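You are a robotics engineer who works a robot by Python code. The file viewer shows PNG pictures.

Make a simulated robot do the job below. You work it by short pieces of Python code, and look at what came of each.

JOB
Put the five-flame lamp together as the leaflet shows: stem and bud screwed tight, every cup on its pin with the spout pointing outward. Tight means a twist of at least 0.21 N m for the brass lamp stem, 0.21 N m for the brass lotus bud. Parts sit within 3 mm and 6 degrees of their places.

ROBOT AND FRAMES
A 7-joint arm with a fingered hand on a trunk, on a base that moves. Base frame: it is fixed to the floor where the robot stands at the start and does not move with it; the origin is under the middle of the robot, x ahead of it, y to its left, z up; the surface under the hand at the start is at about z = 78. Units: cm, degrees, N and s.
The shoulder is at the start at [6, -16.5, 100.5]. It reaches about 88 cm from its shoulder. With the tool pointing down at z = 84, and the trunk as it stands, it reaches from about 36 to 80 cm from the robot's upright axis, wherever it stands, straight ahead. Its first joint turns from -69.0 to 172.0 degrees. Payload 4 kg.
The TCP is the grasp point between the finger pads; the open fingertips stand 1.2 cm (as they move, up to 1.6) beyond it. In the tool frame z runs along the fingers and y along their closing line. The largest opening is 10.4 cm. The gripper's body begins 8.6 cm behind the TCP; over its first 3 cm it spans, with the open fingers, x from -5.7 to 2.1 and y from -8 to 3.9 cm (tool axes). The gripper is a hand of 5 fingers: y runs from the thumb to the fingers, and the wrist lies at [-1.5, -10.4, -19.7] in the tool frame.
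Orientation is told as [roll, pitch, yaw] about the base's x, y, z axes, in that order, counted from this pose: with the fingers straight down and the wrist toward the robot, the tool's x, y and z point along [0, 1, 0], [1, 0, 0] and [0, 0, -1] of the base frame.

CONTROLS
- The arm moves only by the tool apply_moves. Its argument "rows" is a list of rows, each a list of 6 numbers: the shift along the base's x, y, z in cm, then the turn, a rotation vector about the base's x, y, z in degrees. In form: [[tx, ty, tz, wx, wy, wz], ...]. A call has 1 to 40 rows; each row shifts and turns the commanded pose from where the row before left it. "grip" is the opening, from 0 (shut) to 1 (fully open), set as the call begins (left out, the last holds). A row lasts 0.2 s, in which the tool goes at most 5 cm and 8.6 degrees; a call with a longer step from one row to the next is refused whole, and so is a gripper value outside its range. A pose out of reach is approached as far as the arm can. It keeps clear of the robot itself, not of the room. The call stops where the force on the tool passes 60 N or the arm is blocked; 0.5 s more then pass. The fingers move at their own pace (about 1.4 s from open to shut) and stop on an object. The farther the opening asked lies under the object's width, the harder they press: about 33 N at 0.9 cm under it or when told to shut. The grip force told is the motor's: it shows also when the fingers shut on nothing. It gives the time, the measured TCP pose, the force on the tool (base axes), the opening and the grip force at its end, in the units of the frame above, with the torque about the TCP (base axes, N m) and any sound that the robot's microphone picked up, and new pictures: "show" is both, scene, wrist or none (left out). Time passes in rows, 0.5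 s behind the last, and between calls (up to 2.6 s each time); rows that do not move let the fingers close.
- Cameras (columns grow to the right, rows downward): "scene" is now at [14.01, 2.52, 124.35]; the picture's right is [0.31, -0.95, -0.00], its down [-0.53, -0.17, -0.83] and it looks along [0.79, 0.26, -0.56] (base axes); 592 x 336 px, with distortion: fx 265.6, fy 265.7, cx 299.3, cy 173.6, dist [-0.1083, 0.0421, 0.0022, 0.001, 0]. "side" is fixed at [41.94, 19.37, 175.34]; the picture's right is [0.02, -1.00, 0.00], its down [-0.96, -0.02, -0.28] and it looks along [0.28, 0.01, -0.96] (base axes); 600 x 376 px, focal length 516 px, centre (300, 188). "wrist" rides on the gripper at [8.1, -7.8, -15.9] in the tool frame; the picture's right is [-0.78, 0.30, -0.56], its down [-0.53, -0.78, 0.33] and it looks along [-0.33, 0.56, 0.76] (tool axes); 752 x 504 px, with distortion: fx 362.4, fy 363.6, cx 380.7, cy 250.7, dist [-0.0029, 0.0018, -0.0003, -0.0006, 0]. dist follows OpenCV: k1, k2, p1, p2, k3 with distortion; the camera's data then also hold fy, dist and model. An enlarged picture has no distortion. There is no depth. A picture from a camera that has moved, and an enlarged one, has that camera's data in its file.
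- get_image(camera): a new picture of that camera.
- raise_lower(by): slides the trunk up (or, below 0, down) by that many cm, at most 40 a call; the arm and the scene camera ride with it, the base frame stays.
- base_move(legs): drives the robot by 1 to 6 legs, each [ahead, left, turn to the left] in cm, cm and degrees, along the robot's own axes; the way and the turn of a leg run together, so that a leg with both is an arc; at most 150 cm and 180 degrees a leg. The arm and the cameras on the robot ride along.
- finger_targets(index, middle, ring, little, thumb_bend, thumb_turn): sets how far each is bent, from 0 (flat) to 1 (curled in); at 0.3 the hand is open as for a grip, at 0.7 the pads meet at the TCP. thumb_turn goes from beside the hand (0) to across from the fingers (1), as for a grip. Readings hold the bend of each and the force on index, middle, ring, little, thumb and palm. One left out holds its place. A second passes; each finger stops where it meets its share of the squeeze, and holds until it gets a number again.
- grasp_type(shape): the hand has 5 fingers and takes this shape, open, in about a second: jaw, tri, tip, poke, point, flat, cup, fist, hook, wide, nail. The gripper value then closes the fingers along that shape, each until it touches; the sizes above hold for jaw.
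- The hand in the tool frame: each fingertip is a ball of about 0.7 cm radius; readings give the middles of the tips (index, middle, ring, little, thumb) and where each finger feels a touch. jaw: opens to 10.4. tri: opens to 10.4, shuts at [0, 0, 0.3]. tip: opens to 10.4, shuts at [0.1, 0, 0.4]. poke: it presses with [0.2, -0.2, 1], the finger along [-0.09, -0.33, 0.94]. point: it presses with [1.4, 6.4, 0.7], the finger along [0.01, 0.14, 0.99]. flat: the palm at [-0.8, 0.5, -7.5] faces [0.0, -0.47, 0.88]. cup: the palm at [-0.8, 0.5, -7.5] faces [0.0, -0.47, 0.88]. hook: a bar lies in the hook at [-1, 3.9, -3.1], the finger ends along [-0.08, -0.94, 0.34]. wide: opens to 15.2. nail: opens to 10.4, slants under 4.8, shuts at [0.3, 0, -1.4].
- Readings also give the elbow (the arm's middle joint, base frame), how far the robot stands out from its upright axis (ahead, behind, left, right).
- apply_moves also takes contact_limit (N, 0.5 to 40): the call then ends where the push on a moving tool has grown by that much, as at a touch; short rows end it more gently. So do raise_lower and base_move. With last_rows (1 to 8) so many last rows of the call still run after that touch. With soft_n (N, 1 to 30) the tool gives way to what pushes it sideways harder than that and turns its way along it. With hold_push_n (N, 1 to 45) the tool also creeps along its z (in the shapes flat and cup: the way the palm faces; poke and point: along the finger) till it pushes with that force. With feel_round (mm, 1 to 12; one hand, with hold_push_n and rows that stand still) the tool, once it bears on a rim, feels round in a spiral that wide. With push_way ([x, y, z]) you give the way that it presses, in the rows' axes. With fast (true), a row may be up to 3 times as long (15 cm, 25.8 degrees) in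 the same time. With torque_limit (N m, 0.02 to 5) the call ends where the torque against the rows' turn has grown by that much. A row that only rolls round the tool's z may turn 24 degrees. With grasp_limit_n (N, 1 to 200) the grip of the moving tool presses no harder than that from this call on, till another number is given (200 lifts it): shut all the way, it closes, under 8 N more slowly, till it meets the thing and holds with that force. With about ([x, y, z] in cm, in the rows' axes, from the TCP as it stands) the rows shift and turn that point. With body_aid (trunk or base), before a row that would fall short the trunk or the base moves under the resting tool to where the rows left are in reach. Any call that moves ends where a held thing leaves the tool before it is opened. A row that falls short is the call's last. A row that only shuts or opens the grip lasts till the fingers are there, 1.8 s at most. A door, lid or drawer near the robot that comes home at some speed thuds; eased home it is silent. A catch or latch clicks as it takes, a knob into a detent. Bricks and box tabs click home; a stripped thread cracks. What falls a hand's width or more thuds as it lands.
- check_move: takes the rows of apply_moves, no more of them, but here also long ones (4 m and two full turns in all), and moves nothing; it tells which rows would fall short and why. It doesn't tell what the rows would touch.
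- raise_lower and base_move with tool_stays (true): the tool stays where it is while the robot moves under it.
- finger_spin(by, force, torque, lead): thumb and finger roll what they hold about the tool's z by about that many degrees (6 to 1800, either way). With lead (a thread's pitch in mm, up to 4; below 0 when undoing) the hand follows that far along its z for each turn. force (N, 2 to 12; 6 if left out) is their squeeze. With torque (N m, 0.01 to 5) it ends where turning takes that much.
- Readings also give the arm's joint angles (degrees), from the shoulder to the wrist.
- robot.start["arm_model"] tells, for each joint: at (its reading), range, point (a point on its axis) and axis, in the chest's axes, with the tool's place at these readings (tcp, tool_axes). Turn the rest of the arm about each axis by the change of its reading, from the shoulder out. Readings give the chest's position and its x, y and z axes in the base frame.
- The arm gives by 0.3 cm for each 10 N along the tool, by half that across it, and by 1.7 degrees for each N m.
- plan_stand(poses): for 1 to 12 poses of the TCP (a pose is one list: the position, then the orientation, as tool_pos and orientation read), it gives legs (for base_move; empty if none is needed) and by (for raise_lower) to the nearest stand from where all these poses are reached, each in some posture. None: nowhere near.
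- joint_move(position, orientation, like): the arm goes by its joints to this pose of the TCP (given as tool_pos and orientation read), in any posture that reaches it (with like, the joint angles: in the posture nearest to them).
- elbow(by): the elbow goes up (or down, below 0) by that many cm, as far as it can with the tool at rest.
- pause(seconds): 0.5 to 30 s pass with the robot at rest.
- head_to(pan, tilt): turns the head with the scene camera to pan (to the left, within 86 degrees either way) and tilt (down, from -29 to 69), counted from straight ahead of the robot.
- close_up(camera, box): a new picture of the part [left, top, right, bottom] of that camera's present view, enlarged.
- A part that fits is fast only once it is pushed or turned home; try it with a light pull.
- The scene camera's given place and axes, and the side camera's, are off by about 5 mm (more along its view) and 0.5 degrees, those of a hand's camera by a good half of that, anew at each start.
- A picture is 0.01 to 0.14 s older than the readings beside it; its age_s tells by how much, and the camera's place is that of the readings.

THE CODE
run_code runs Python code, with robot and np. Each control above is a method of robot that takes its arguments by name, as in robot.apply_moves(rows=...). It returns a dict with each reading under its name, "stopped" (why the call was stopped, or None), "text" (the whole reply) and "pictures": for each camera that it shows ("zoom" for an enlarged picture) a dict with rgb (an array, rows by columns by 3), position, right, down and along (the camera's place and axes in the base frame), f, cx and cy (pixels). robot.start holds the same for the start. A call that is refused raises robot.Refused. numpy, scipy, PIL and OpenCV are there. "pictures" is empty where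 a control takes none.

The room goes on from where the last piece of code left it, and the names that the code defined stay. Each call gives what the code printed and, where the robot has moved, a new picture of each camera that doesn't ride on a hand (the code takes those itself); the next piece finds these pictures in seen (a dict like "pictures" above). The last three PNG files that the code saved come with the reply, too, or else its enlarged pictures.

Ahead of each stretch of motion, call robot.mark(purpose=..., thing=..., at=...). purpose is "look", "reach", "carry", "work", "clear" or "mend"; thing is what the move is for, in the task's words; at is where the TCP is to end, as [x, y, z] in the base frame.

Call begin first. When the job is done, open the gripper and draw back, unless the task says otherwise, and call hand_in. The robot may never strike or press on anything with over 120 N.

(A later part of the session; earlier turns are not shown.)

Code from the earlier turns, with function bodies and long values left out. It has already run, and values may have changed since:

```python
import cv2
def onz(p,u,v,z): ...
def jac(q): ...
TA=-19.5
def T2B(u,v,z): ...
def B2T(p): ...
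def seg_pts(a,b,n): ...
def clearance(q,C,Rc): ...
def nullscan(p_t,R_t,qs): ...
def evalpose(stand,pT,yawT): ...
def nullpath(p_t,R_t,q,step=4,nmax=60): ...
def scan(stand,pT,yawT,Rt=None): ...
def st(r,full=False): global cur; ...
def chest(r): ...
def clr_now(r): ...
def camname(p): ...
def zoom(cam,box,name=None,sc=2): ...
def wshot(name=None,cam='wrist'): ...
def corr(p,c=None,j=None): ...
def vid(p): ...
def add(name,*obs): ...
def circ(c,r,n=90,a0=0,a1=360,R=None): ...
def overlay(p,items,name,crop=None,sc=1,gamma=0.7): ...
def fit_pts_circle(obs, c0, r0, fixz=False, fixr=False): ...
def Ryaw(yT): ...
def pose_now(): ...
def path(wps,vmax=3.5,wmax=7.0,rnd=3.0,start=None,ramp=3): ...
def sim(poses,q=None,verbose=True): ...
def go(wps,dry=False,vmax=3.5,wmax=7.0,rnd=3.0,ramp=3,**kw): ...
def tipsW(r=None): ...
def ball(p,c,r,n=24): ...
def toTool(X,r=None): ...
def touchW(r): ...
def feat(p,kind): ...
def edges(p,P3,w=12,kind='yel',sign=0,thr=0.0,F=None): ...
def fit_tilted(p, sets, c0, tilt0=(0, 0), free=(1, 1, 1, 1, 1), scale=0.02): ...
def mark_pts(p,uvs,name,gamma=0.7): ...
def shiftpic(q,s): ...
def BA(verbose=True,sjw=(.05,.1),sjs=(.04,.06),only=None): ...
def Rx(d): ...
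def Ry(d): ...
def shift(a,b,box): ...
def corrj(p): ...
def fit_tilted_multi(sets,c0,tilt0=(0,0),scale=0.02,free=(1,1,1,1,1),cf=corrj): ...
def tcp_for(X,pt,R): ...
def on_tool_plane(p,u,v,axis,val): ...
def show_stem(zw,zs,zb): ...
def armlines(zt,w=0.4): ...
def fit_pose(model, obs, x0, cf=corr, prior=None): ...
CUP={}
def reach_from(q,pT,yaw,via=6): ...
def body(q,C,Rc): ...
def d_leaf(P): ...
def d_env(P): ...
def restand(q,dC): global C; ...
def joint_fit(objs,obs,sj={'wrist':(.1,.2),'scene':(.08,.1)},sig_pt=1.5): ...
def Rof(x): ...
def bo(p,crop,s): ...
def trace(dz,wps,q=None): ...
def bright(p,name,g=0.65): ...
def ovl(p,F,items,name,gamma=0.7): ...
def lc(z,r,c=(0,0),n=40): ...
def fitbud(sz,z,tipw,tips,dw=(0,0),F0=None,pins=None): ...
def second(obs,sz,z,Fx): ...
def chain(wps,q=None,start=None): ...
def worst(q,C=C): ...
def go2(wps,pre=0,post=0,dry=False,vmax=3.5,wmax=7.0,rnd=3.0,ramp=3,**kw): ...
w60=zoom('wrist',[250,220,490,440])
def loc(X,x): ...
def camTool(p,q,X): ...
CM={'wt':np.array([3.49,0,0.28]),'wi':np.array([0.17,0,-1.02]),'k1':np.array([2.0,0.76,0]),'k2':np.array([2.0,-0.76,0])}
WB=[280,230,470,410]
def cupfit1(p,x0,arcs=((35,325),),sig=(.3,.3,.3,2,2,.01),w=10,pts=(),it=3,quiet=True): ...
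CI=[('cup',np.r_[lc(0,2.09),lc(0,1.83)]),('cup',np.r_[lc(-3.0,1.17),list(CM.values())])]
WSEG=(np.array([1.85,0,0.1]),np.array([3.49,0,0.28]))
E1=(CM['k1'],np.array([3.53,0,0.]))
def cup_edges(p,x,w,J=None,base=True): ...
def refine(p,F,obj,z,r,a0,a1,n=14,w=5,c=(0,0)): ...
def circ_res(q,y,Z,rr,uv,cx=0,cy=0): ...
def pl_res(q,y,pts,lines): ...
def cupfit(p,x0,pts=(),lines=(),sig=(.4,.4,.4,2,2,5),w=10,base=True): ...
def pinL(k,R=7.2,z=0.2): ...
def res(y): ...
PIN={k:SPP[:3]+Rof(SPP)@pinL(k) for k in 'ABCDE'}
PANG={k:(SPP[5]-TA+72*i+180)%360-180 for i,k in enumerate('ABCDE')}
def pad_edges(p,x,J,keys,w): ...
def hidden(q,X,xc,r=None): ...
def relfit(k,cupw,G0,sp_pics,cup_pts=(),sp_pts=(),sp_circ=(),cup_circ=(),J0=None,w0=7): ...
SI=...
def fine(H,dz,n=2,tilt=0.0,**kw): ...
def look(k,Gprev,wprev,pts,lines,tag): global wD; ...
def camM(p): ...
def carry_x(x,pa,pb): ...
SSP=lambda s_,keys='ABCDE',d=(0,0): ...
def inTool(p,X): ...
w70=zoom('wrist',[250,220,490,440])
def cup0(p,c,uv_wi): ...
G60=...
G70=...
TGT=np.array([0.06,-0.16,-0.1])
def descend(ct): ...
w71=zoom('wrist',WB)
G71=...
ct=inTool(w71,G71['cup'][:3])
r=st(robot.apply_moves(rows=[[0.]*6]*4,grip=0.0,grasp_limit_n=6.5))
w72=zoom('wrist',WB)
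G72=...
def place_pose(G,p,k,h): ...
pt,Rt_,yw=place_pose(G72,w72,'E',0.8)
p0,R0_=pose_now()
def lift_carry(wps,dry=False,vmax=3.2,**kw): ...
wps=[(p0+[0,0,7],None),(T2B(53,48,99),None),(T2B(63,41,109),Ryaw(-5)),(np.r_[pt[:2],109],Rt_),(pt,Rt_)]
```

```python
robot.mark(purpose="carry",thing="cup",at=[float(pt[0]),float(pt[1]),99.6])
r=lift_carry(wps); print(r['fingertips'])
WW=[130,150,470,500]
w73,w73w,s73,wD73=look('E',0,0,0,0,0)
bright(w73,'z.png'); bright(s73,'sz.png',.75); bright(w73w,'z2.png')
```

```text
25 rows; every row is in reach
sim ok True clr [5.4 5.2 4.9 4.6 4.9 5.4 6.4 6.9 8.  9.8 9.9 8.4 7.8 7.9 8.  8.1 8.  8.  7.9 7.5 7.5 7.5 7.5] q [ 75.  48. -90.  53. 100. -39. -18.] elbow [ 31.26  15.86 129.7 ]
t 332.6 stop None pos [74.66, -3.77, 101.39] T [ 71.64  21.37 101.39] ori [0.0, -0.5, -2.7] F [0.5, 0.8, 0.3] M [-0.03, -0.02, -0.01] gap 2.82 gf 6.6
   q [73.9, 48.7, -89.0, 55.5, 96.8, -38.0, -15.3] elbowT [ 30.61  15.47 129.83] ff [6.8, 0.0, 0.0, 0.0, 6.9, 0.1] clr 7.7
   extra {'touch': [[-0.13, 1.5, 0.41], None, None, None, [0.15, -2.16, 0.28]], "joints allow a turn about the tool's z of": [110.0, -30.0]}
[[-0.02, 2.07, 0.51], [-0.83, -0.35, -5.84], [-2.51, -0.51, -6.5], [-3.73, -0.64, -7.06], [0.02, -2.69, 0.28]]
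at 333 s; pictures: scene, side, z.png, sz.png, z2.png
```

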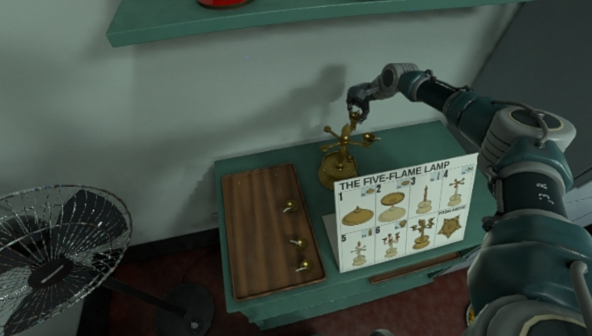

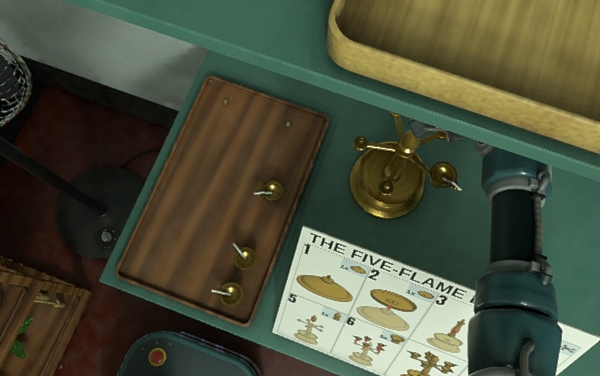

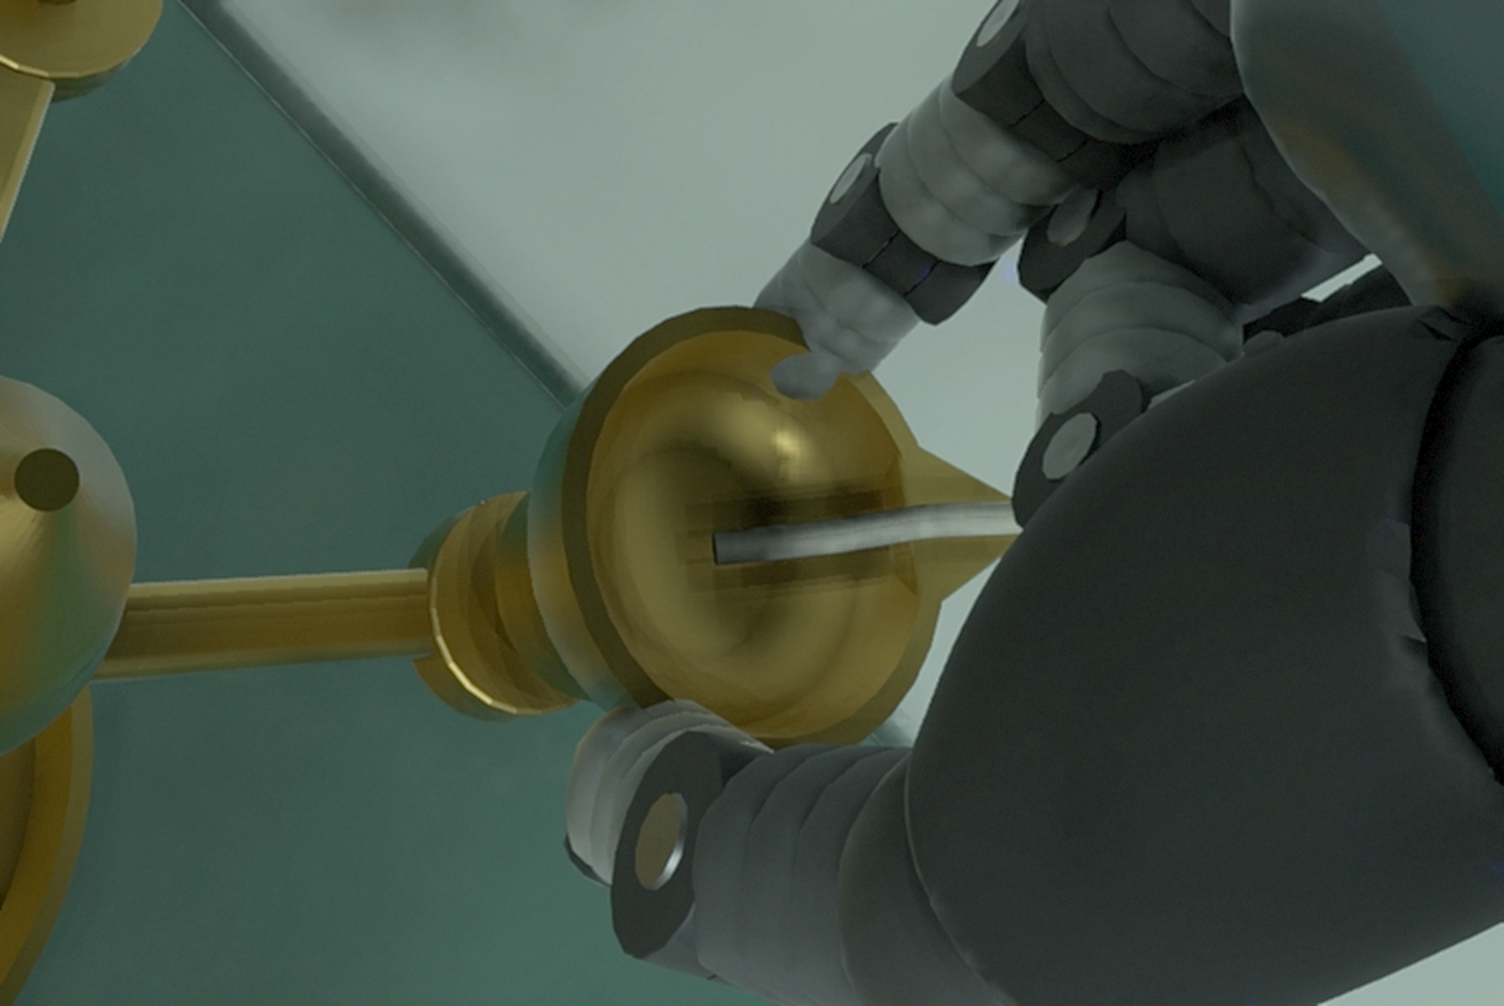

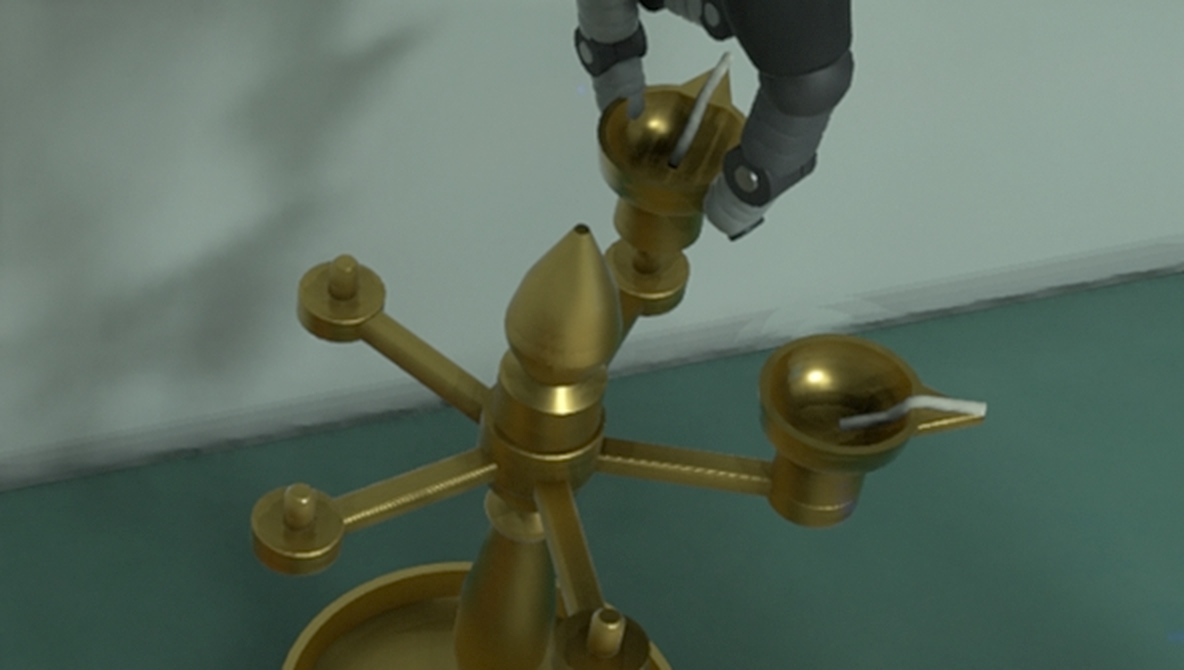

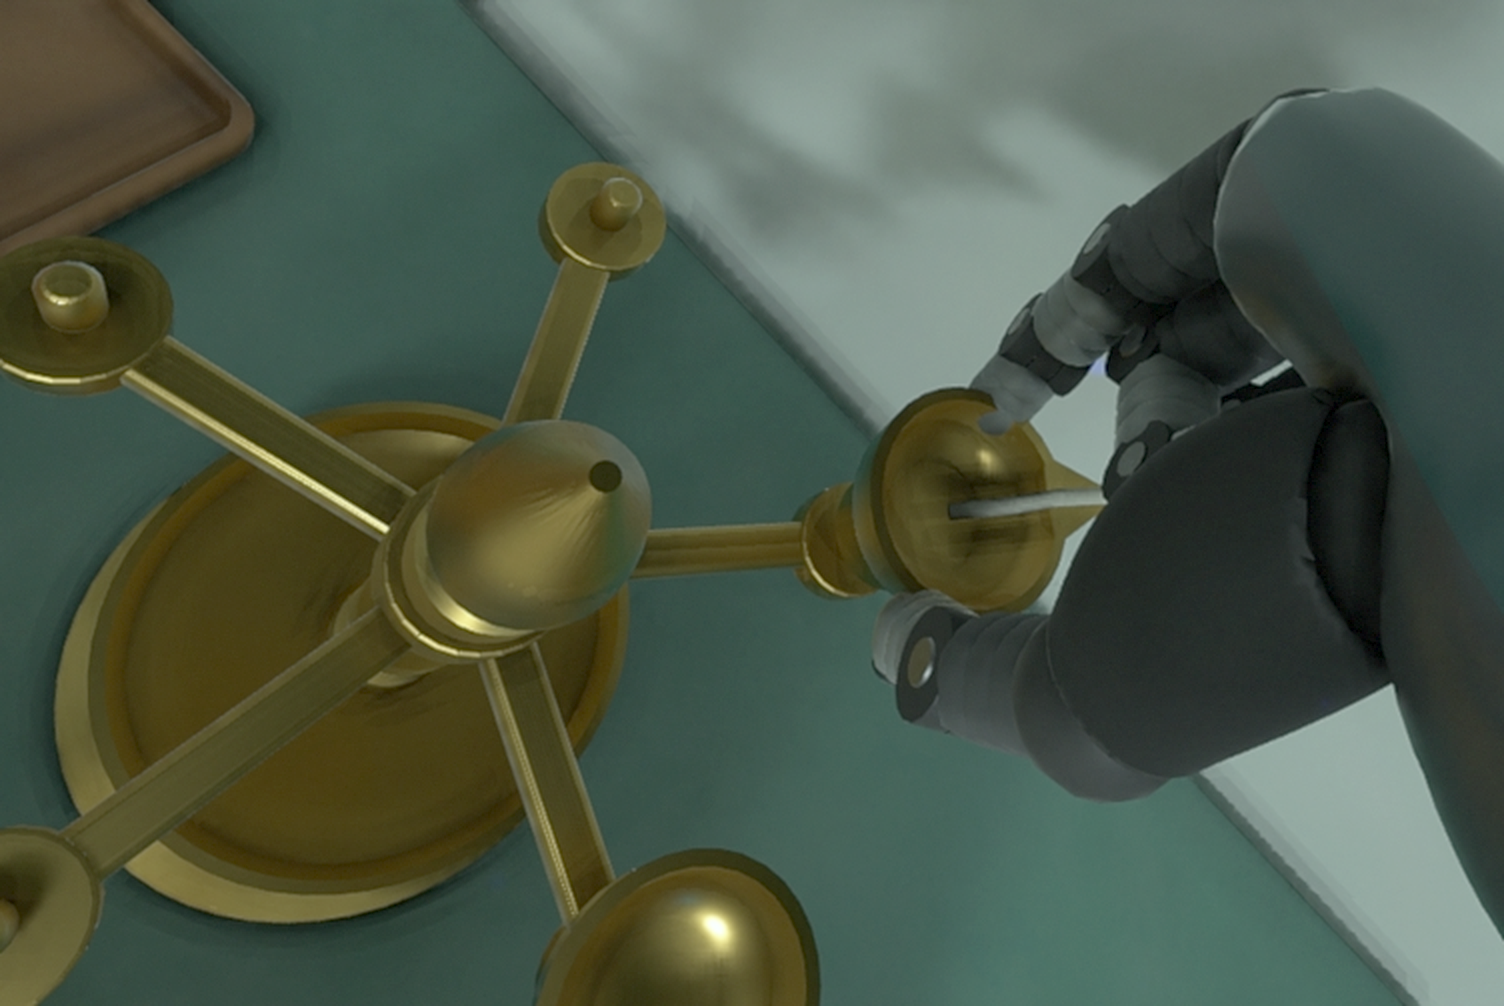

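```python
G73=cupfit(w73,carry_x(G72['cup'],w72,w73),pts=[(CM['wi'],717,548),(CM['k1'],918,447),(CM['k2'],942,602)],lines=[(WSEG,990,518),(E1,1000,491)],w=7)
def scene_cup(s_,H,arcs_rim,arcs_base,w=3):
    """edges of the cup in the scene picture; arcs as base-frame azimuths"""
    y=H['cup'][5]; out=[]
    U=[uv for a0,a1 in arcs_rim for uv in refine(s_,H,'cup',0,2.09,a0-y,a1-y,n=max(2,int((a1-a0)/10)),w=w)]
    if U: out.append((s_,0,2.09,U))
    U=[uv for a0,a1 in arcs_base for uv in refine(s_,H,'cup',-3.0,1.17,a0-y,a1-y,n=max(2,int((a1-a0)/12)),w=w)]
    if U: out.append((s_,-3.0,1.17,U))
    return out
kw=dict(cup_pts=[(s73,CM['wt'],728,54),(s73,CM['wi'],673,165)],
  sp_pts=[(w73w,pinL('B'),67,284),(w73w,pinL('A'),622,191),(s73,pinL('A'),346,262),(s73,pinL('B'),299,492),(s73,pinL('C'),609,616)],w0=7)
sp=[(w73w,'ABC'),(wD73,'E'),(w73,'AE'),(s73,'ABCDE')]
H=relfit('E',w73,G73,sp,**kw)
H=relfit('E',w73,G73,sp,cup_circ=scene_cup(s73,H,[(-35,5),(-125,-90)],[(50,210)]),**kw)
ovl(s73,H,CI+SI,'sz.png'); ovl(wD73,H,CI+SI,'z.png')
```

```text
cup [ 74.39  -3.65 101.69   0.83   0.08 -63.31] n 68 inl 67 base 11 | tool rim [ 0.11 -0.27 -0.3 ] bottom [ 0.15 -0.3   2.69] o -60.6 ptres [ 0.2 -0.5  1.8 -1.1  1.4  0.6  0.2 -0.3]
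res [(68, 0.6), (8, 0.5), (2, 1.1), (2, 0.7), (2, 0.9), (2, 0.6), (2, 0.8), (2, 1.3), (2, 1.3), (56, 0.7), (10, 0.2), (16, 0.3), (104, 0.3), (24, 0.2)]
sp [71.23  2.67 97.68 -0.12  0.18  9.22] cup [ 74.39  -3.7  101.45   1.02   0.19 -63.24]
bottom - pin top [-0.14  0.08  0.56] +- [0.01 0.01 0.03] tilt [1.14 0.02] yaw err -0.5
res [(68, 0.6), (8, 0.5), (2, 0.7), (2, 1.2), (2, 0.7), (2, 0.6), (2, 0.8), (2, 1.4), (2, 1.1), (5, 0.4), (12, 0.2), (53, 0.7), (10, 0.2), (16, 0.4), (106, 0.4), (24, 0.2)]
sp [71.22  2.68 97.66 -0.1   0.13  9.25] cup [ 74.39  -3.7  101.46   1.13   0.25 -63.22]
bottom - pin top [-0.14  0.08  0.59] +- [0.01 0.01 0.02] tilt [1.23 0.11] yaw err -0.5
at 333 s; pictures: sz.png, z.png
```

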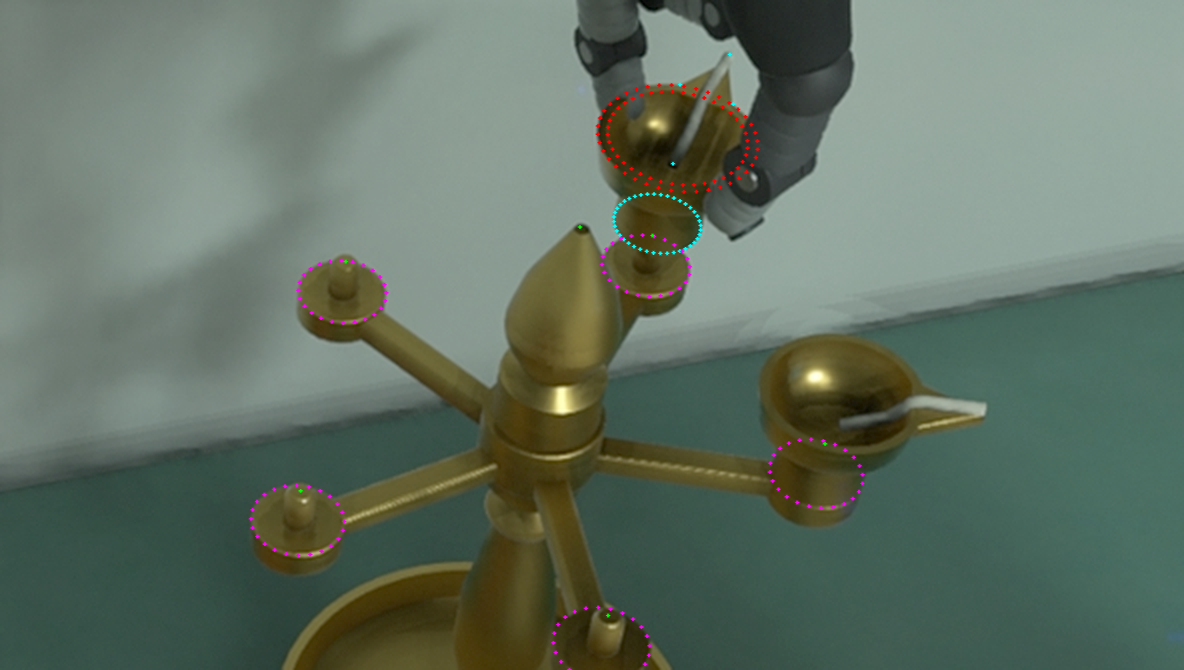

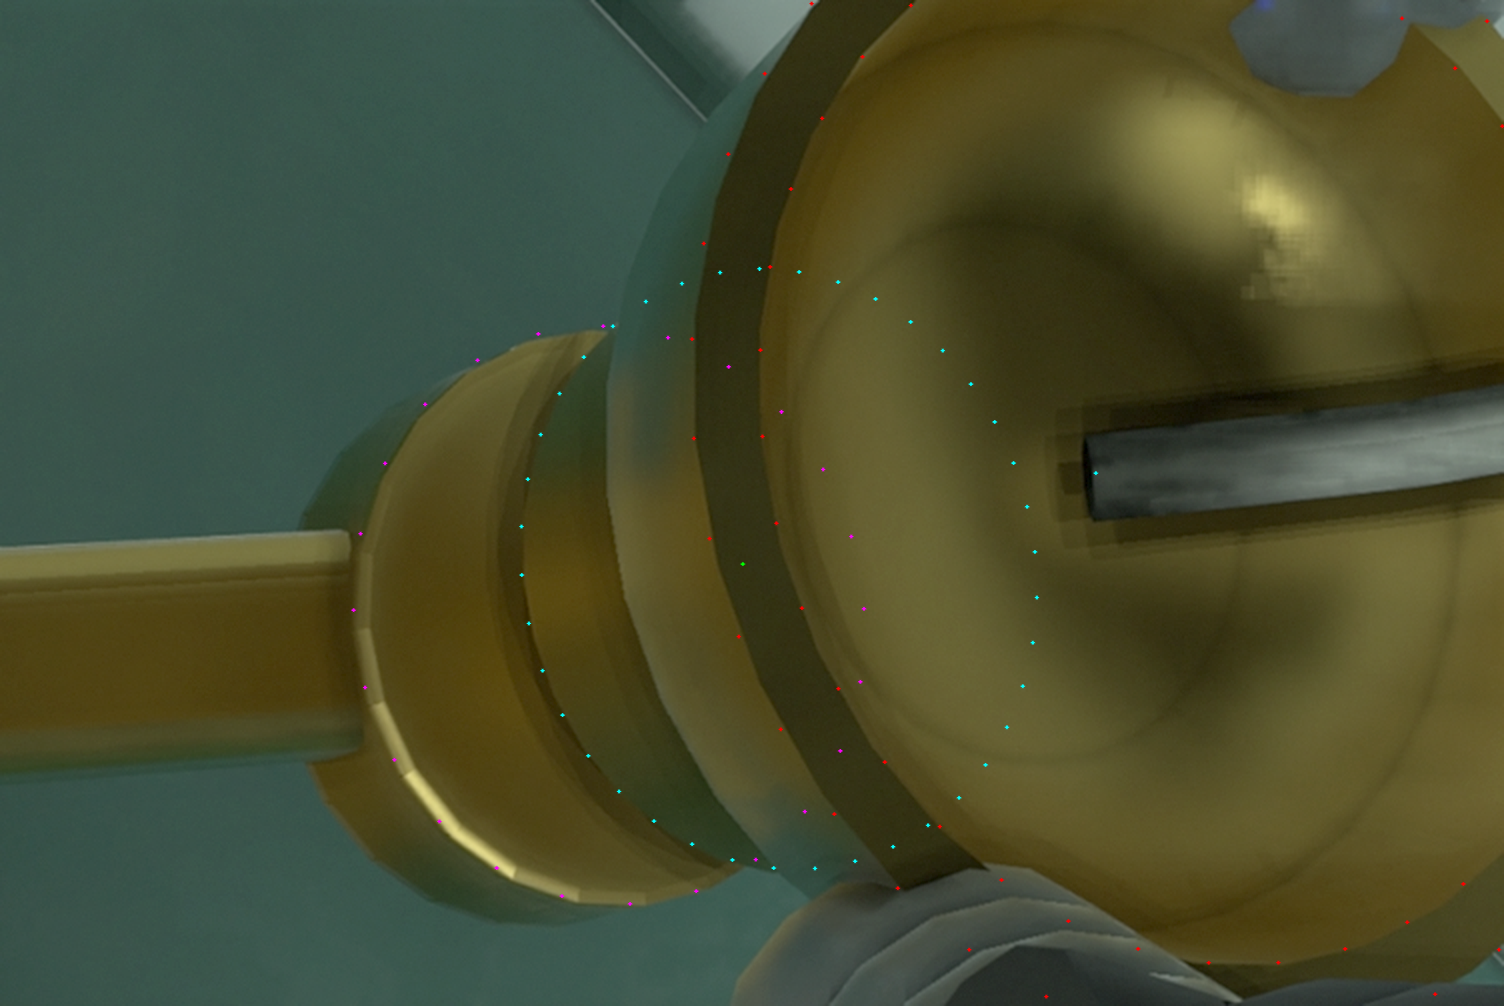

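```python
def track(pa,pb,u,v,h=20,S=70):
    A=pa['rgb'].astype(np.float32); B=pb['rgb'].astype(np.float32); A=np.pad(A,((100,100),(100,100),(0,0)),mode='edge'); B=np.pad(B,((100,100),(100,100),(0,0)),mode='edge')
    iu,iv=int(round(u))+100,int(round(v))+100
    m=cv2.matchTemplate(B[iv-h-S:iv+h+S+1,iu-h-S:iu+h+S+1],A[iv-h:iv+h+1,iu-h:iu+h+1],cv2.TM_SQDIFF); j,i=np.unravel_index(m.argmin(),m.shape)
    sub=lambda a,b,c: 0.5*(a-c)/(a-2*b+c) if a-2*b+c>0 else 0
    di=sub(*m[j,i-1:i+2]) if 0<i<2*S else 0; dj=sub(*m[j-1:j+2,i]) if 0<j<2*S else 0
    return float(u+i-S+di),float(v+j-S+dj)
def remeasure(k,M,arcs=None):
    """M: dict(pics=(w,ww,s,wD),G,kw,keys). New pictures, marked points tracked from the old ones."""
    new=look(k,0,0,0,0,0); mp={id(a):b for a,b in zip(M['pics'],new)}; w0_,w=M['pics'][0],new[0]; G0=M['G']
    pts=[(L,*track(w0_,w,u,v,S=20)) for L,u,v in G0['pts']]; dl=np.mean([[a[1]-b[1],a[2]-b[2]] for a,b in zip(pts,G0['pts'])][1:] or [[0,0]],0)
    lines=[(L,*track(w0_,w,u,v,h=24,S=14)) for L,u,v in G0['lines']]
    G=cupfit(w,carry_x(G0['cup'],w0_,w),pts=pts,lines=lines,w=7)
    kw={'w0':7}
    for key in ('cup_pts','sp_pts'): kw[key]=[(mp[id(p)],L,*track(p,mp[id(p)],u,v,h=(12 if p['_cam']=='scene' else 30),S=(50 if p['_cam']=='scene' else 65))) for p,L,u,v in M['kw'][key]]
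    sp=[(mp[id(p)],ks) for p,ks in M['sp']]
    H=relfit(k,w,G,sp,**kw)
    if arcs: H=relfit(k,w,G,sp,cup_circ=scene_cup(new[2],H,*arcs),**kw)
    ovl(new[2],H,CI+SI,'sz.png'); ovl(new[1],H,CI+SI,'z2.png'); ovl(new[3],H,CI+SI,'z.png')
    return H,dict(pics=new,G=G,kw=kw,sp=sp)
M=dict(pics=(w73,w73w,s73,wD73),G=G73,kw=kw,sp=sp); ARC=([(-35,5),(-125,-90)],[(50,210)])
r=fine(H,-0.4,tilt=0.0,contact_limit=3)
H,M=remeasure('E',M,ARC)
```

```text
t 333.6 stop None pos [74.89, -3.91, 101.02] T [ 71.9   21.31 101.02] ori [0.1, -0.4, -2.0] F [0.2, 0.4, -0.4] M [0.02, 0.0, -0.02] gap 2.82 gf 6.5
   q [73.3, 47.9, -88.3, 53.8, 98.1, -38.2, -17.5] elbowT [ 30.97  15.68 129.72] ff [6.8, 0.0, 0.1, 0.0, 6.8, 0.0] clr 7.5
   extra {'touch': [[-0.09, 1.62, 0.4], None, None, None, [0.05, -2.25, 0.23]], "joints allow a turn about the tool's z of": [110.0, -30.0]}
cup [ 74.46  -3.72 101.21   0.82   0.17 -62.77] n 68 inl 68 base 12 | tool rim [ 0.18 -0.43 -0.2 ] bottom [ 0.22 -0.46  2.8 ] o -60.8 ptres [ 0.2 -0.5  1.7 -0.9  1.3  0.4  0.2 -0.2]
res [(68, 0.6), (8, 0.5), (2, 1.0), (2, 0.6), (2, 1.1), (2, 0.5), (2, 0.8), (2, 1.4), (2, 1.1), (54, 0.8), (9, 0.3), (15, 0.2), (108, 0.5), (24, 0.2)]
sp [71.2   2.7  97.65 -0.1   0.19  9.22] cup [ 74.51  -3.8  101.07   1.05   0.09 -62.8 ]
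bottom - pin top [ 0.01 -0.04  0.22] +- [0.01 0.01 0.03] tilt [ 1.15 -0.1 ] yaw err -0.0
res [(68, 0.6), (8, 0.5), (2, 0.4), (2, 1.1), (2, 1.0), (2, 0.6), (2, 0.9), (2, 1.4), (2, 1.0), (5, 0.4), (13, 0.2), (54, 0.8), (8, 0.4), (15, 0.5), (109, 0.5), (24, 0.1)]
sp [71.19  2.7  97.65 -0.1   0.17  9.23] cup [ 74.51  -3.79 101.1    1.02   0.12 -62.83]
bottom - pin top [ 0.02 -0.03  0.25] +- [0.01 0.01 0.02] tilt [ 1.12 -0.05] yaw err -0.1
at 334 s; pictures: scene, side, sz.png, z2.png, z.png
```

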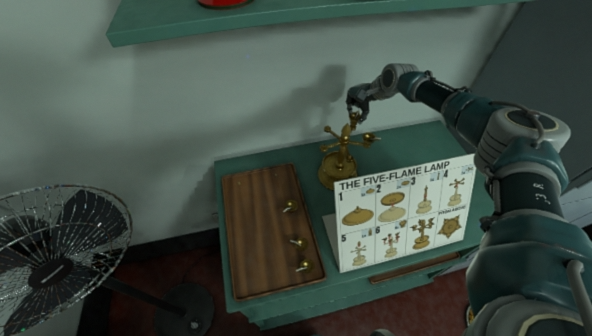

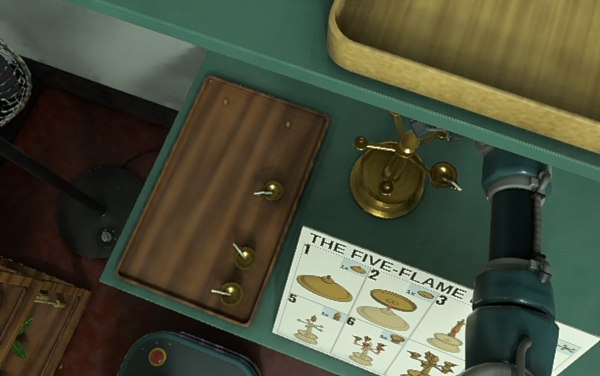

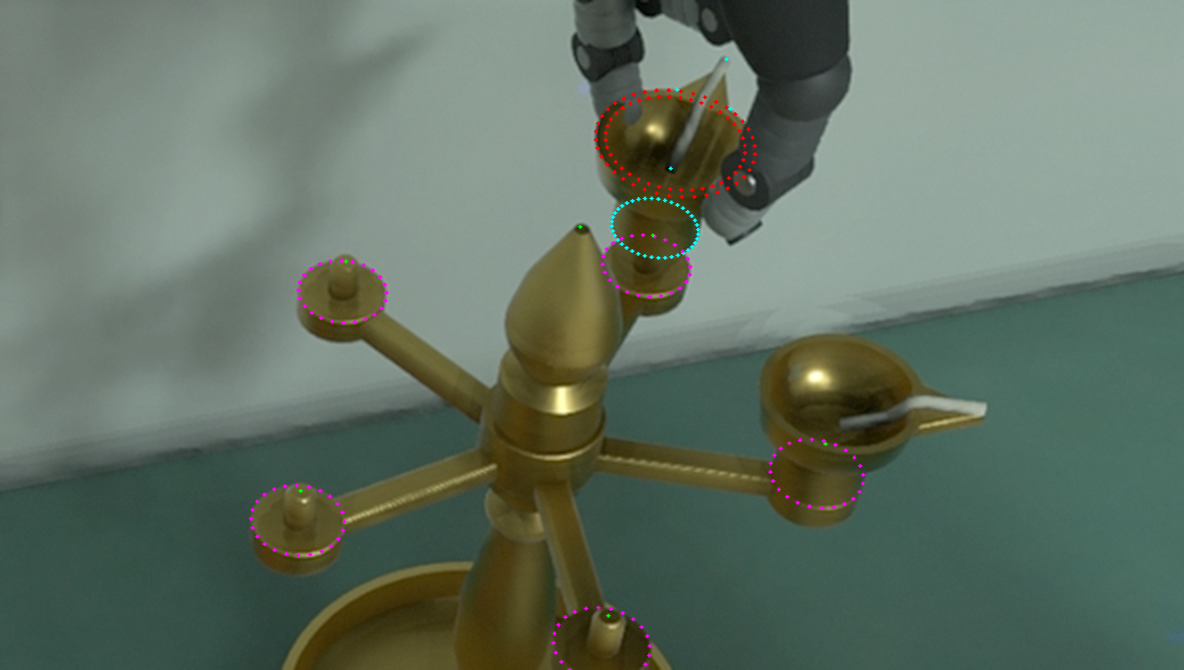

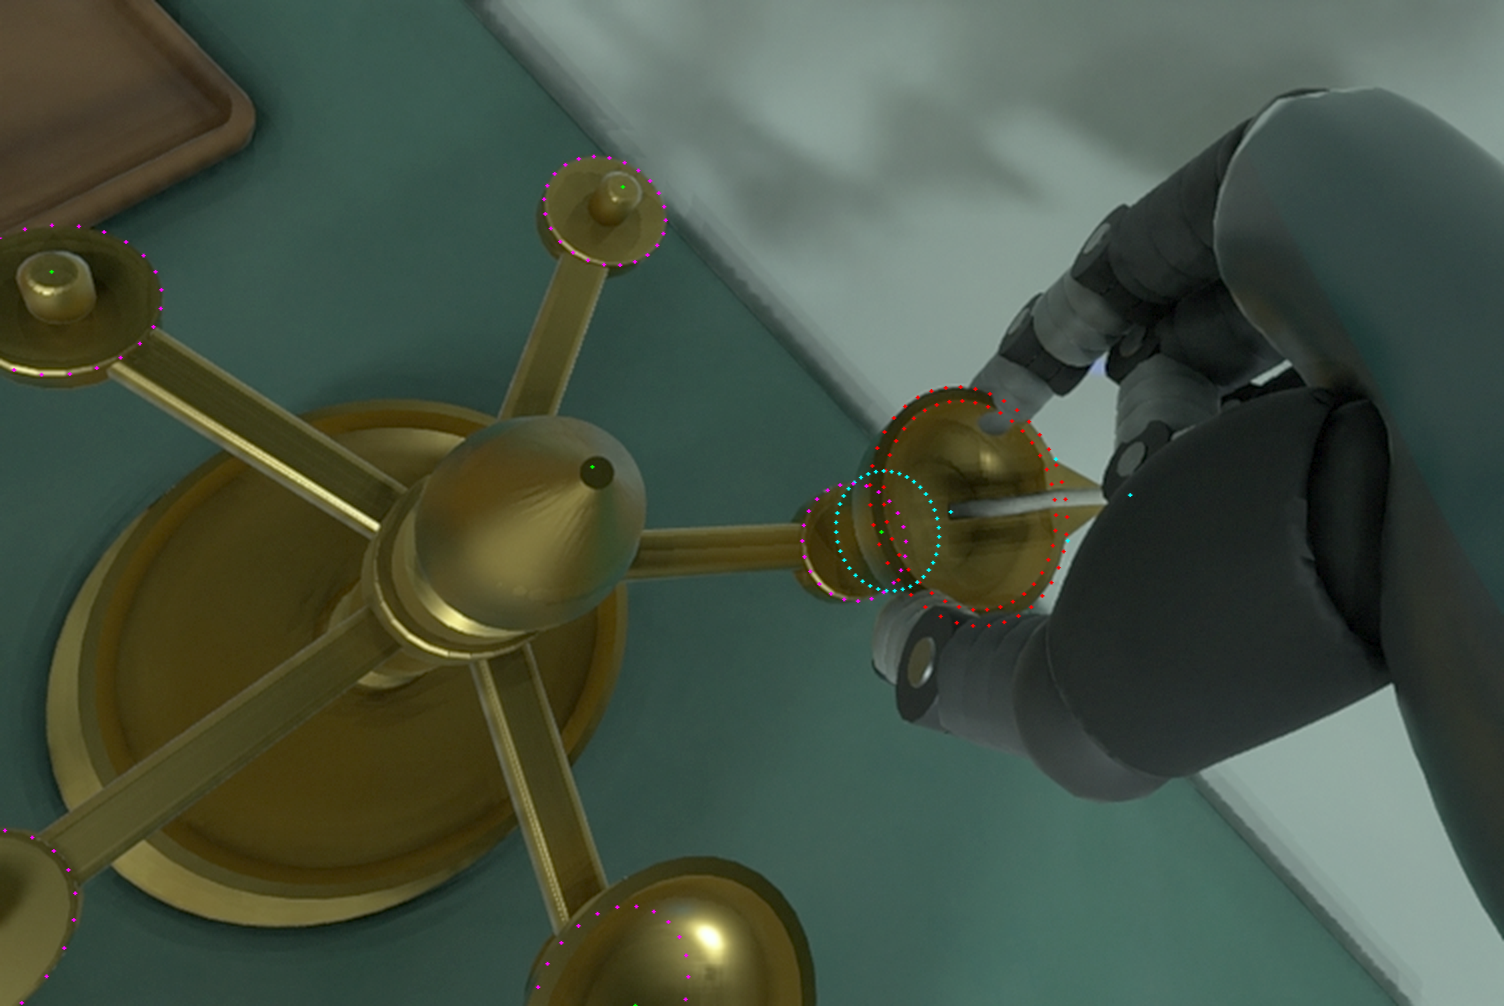

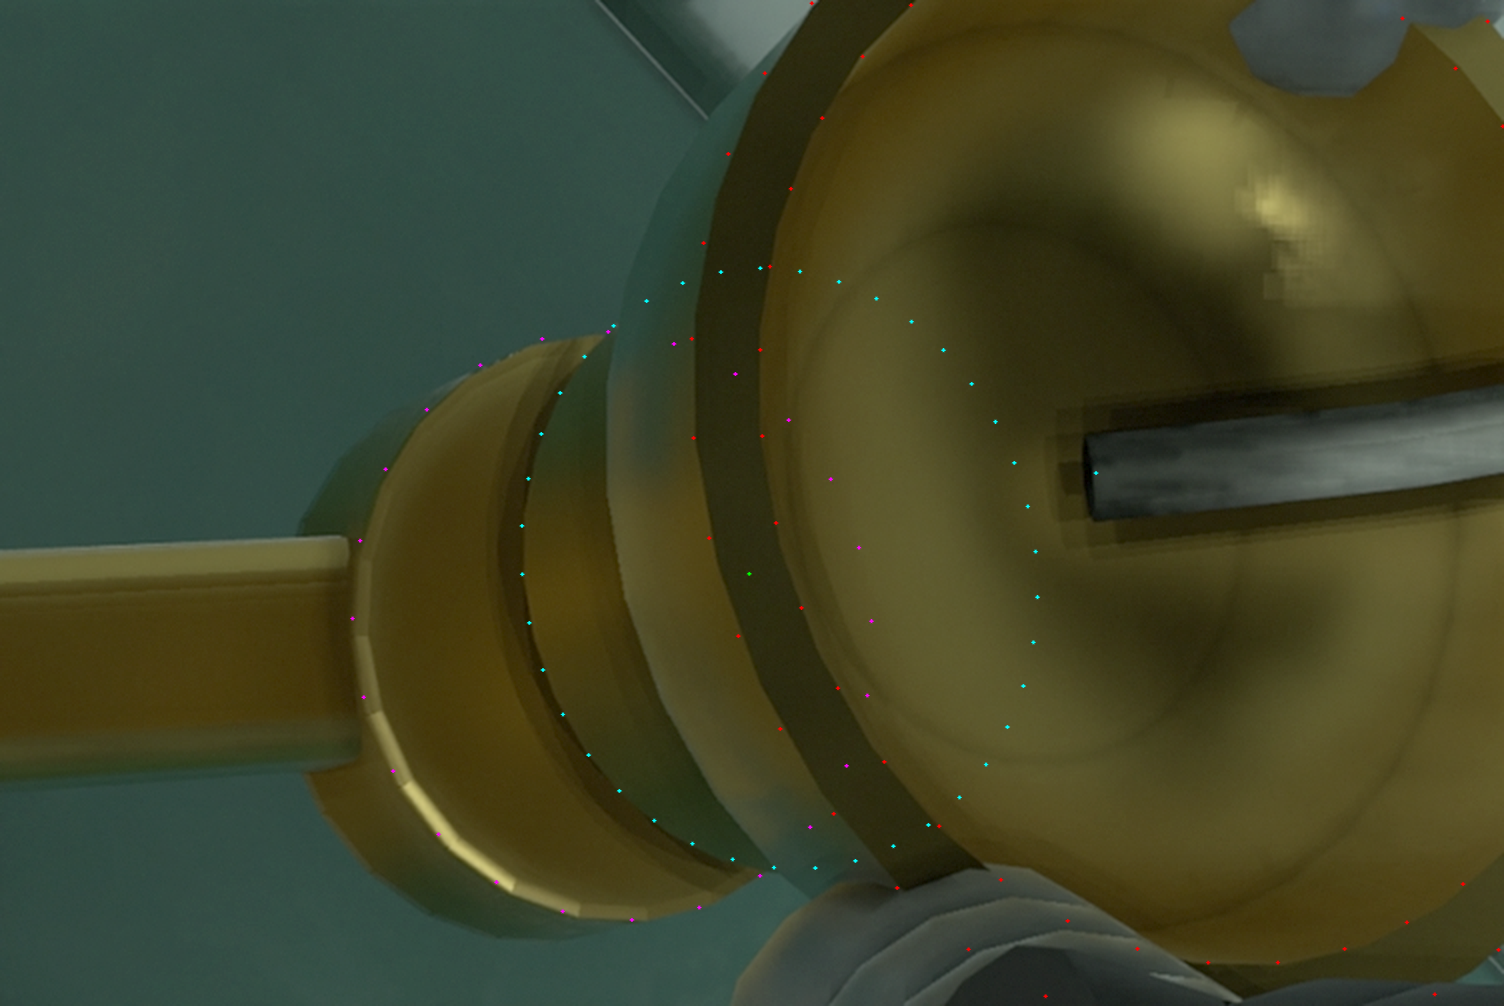

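```python
def insert(H,extra=0.12):
    d=H['d']; tot=d[2]+1.09+extra; rest=tot-0.4-0.3
    rows=[[float(-d[0]),float(-d[1]),-0.1,0,0,0]]+[[0,0,-0.15,0,0,0]]*2+[[0,0,float(-rest/3),0,0,0]]*3+[[0,0,-0.1,0,0,0]]*3
    return st(robot.apply_moves(rows=rows,contact_limit=2.5))
r=insert(H)
w75,w75w,s75,wD75=look('E',0,0,0,0,0)
bright(w75,'z.png'); bright(s75,'sz.png',.75)
```

```text
t 335.7 stop None pos [74.98, -3.73, 99.75] T [71.92 21.51 99.75] ori [0.1, -0.5, -2.0] F [-1.7, 0.0, 1.7] M [-0.02, 0.03, 0.01] gap 2.82 gf 7.0
   q [71.6, 46.9, -87.6, 52.2, 98.5, -37.2, -18.8] elbowT [ 31.08  16.1  128.67] ff [6.6, 0.0, 0.1, 0.0, 6.8, 0.0] clr 7.5
   extra {'touch': [[-0.15, 1.6, 0.43], None, None, None, [0.1, -2.18, 0.25]], "joints allow a turn about the tool's z of": [0.0, -30.0]}
at 336 s; pictures: scene, side, z.png, sz.png
```

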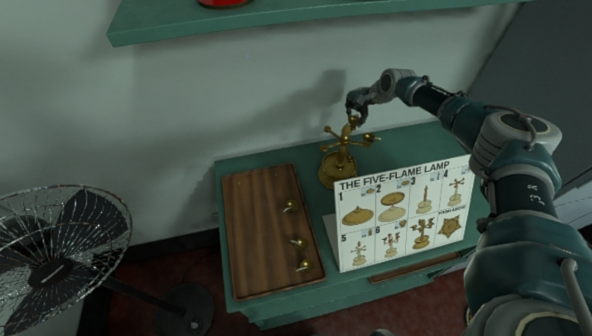

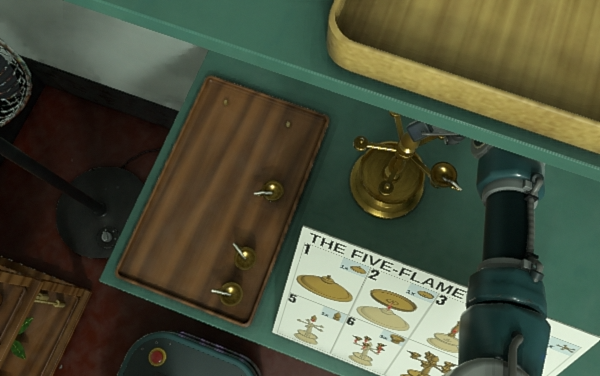

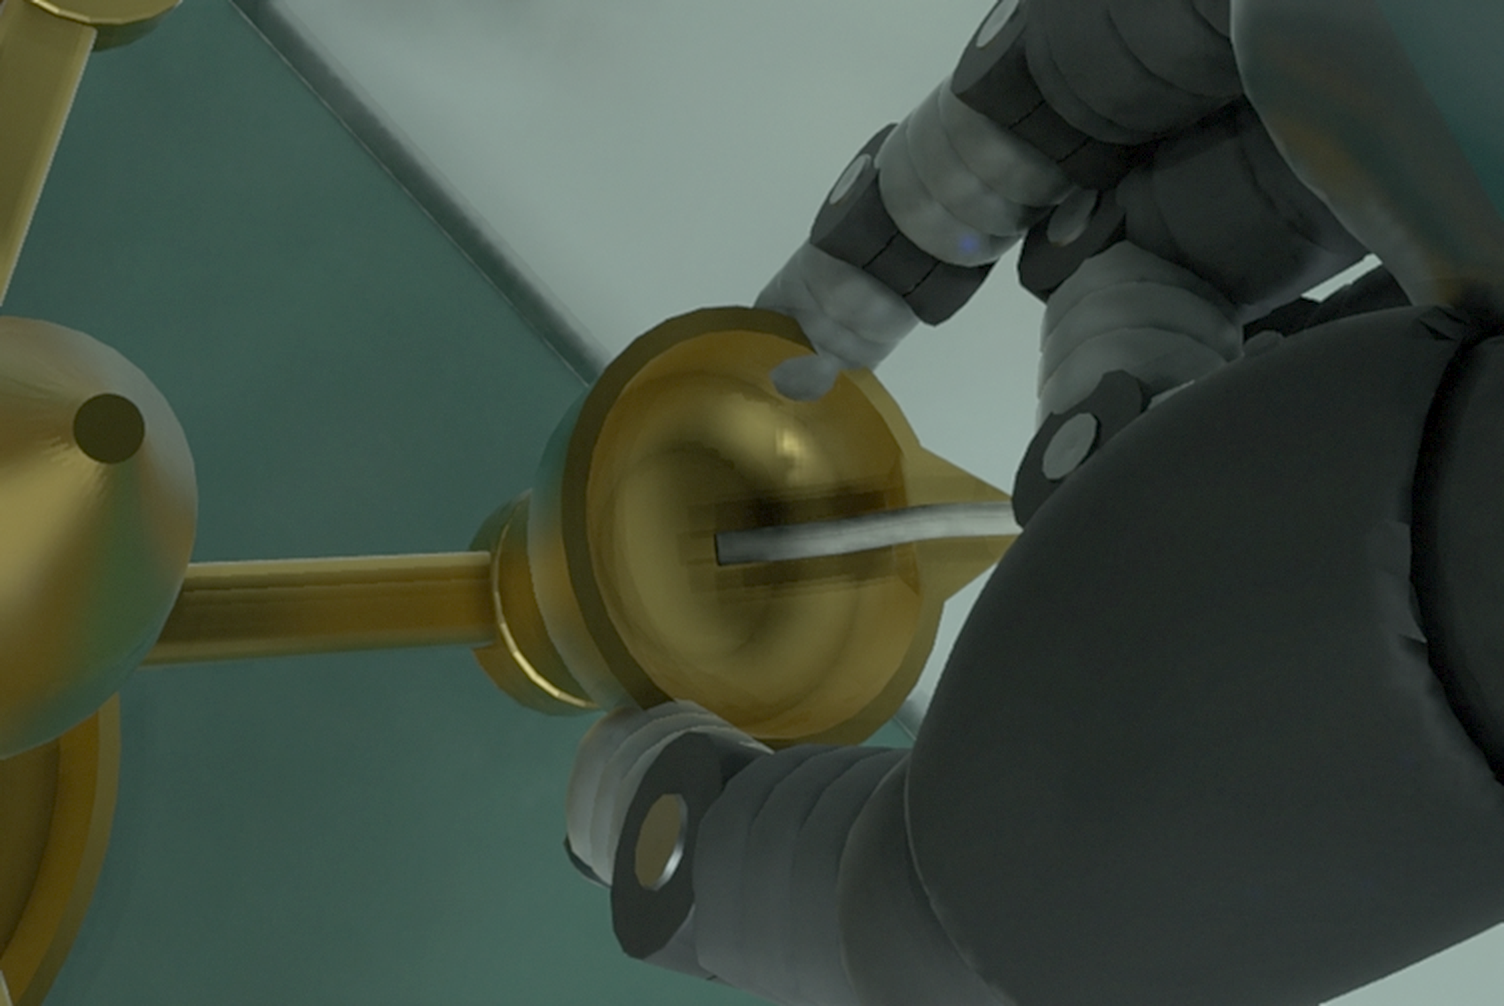

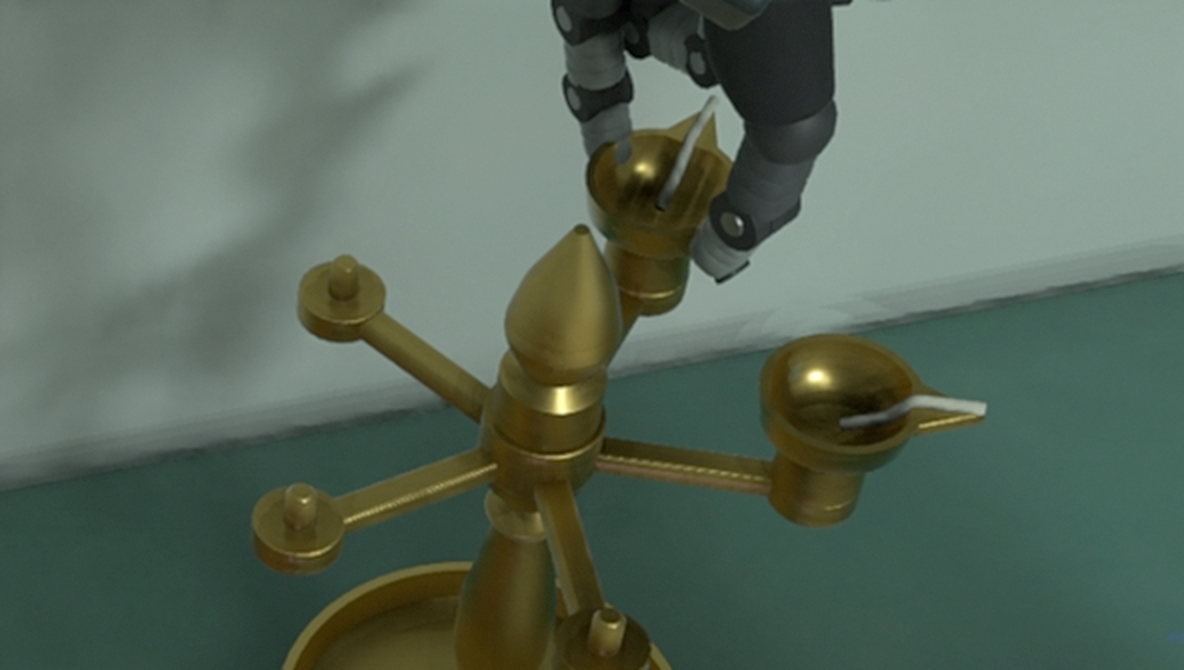

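```python
robot.mark(purpose="clear",thing="cup",at=[75.0,-3.7,107.7])
r=st(robot.apply_moves(rows=[[0.]*6]*2,grip=0.53))
w76,w76w,s76,wD76=look('E',0,0,0,0,0)
bright(w76,'z.png'); bright(s76,'sz.png',.75); bright(w76w,'z2.png')
p0,R0_=pose_now(); pc=CUP['c2'][0]
for yw in (-10,-19):
    wps=[(p0+[0,0,8],None),(T2B(62,41,108),Ryaw(-5)),(T2B(48,49.5,100),Ryaw(yw)),(np.r_[pc[:2],90],Ryaw(yw)),(np.r_[pc[:2],85],Ryaw(yw))]
    go2(wps,dry=True,rnd=3)
```

```text
t 337.4 stop None pos [74.94, -3.86, 99.54] T [71.93 21.38 99.54] ori [0.1, -0.4, -2.0] F [0.1, -0.3, -0.4] M [0.02, -0.02, 0.0] gap 5.69 gf 0.1
   q [71.5, 46.9, -87.6, 52.2, 98.5, -37.1, -18.9] elbowT [ 31.08  16.1  128.67] ff [0.0, 0.0, 0.0, 0.0, 0.0, 0.1] clr 7.5
   extra {'mean force': [-0.1, 0.28, 0.39], "joints allow a turn about the tool's z of": [0.0, -30.0]}
21 rows; every row is in reach
sim ok True clr [ 7.3  7.3  7.5  8.5  9.   9.   9.   9.   8.9  9.3 10.   7.7  6.2  5.7  5.9  5.5  4.5  3.6  3.2  3.2  3.2] q [  56.   41. -114.  112.    6.  -73.  114.] elbow [ 29.92  18.68 120.84]
[[71.9, 21.4, 100.7], [71.9, 21.4, 103.0], [71.8, 21.7, 106.0], [70.9, 23.5, 107.5], [69.3, 26.5, 107.7], [67.8, 29.5, 107.7], [66.2, 32.6, 107.8], [64.7, 35.7, 107.9], [63.1, 38.7, 107.9], [61.2, 41.2, 107.4], [58.7, 43.0, 106.1], [56.0, 44.6, 104.6], [53.4, 46.2, 103.1], [50.8, 47.8, 101.6], [48.4, 48.8, 99.8], [46.5, 48.6, 97.3], [44.9, 47.6, 94.4], [43.4, 46.6, 91.5], [42.5, 46.1, 88.4], [42.4, 46.0, 86.1], [42.4, 46.0, 85.0]]
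21 rows; every row is in reach
sim ok True clr [7.3 7.3 7.5 8.5 9.  9.  9.  9.  8.9 9.3 9.9 7.6 6.1 5.6 5.8 5.5 4.5 3.6 3.2 3.4 3.4] q [  57.   38. -114.  111.    9.  -80.  121.] elbow [ 30.8   20.04 120.4 ]
[[71.9, 21.4, 100.7], [71.9, 21.4, 103.0], [71.8, 21.7, 106.0], [70.9, 23.5, 107.5], [69.3, 26.5, 107.7], [67.8, 29.5, 107.7], [66.2, 32.6, 107.8], [64.7, 35.7, 107.9], [63.1, 38.7, 107.9], [61.2, 41.2, 107.4], [58.7, 43.0, 106.1], [56.0, 44.6, 104.6], [53.4, 46.2, 103.1], [50.8, 47.8, 101.6], [48.4, 48.8, 99.8], [46.5, 48.6, 97.3], [44.9, 47.6, 94.4], [43.4, 46.6, 91.5], [42.5, 46.1, 88.4], [42.4, 46.0, 86.1], [42.4, 46.0, 85.0]]
at 337 s; pictures: scene, side, z.png, sz.png, z2.png
```

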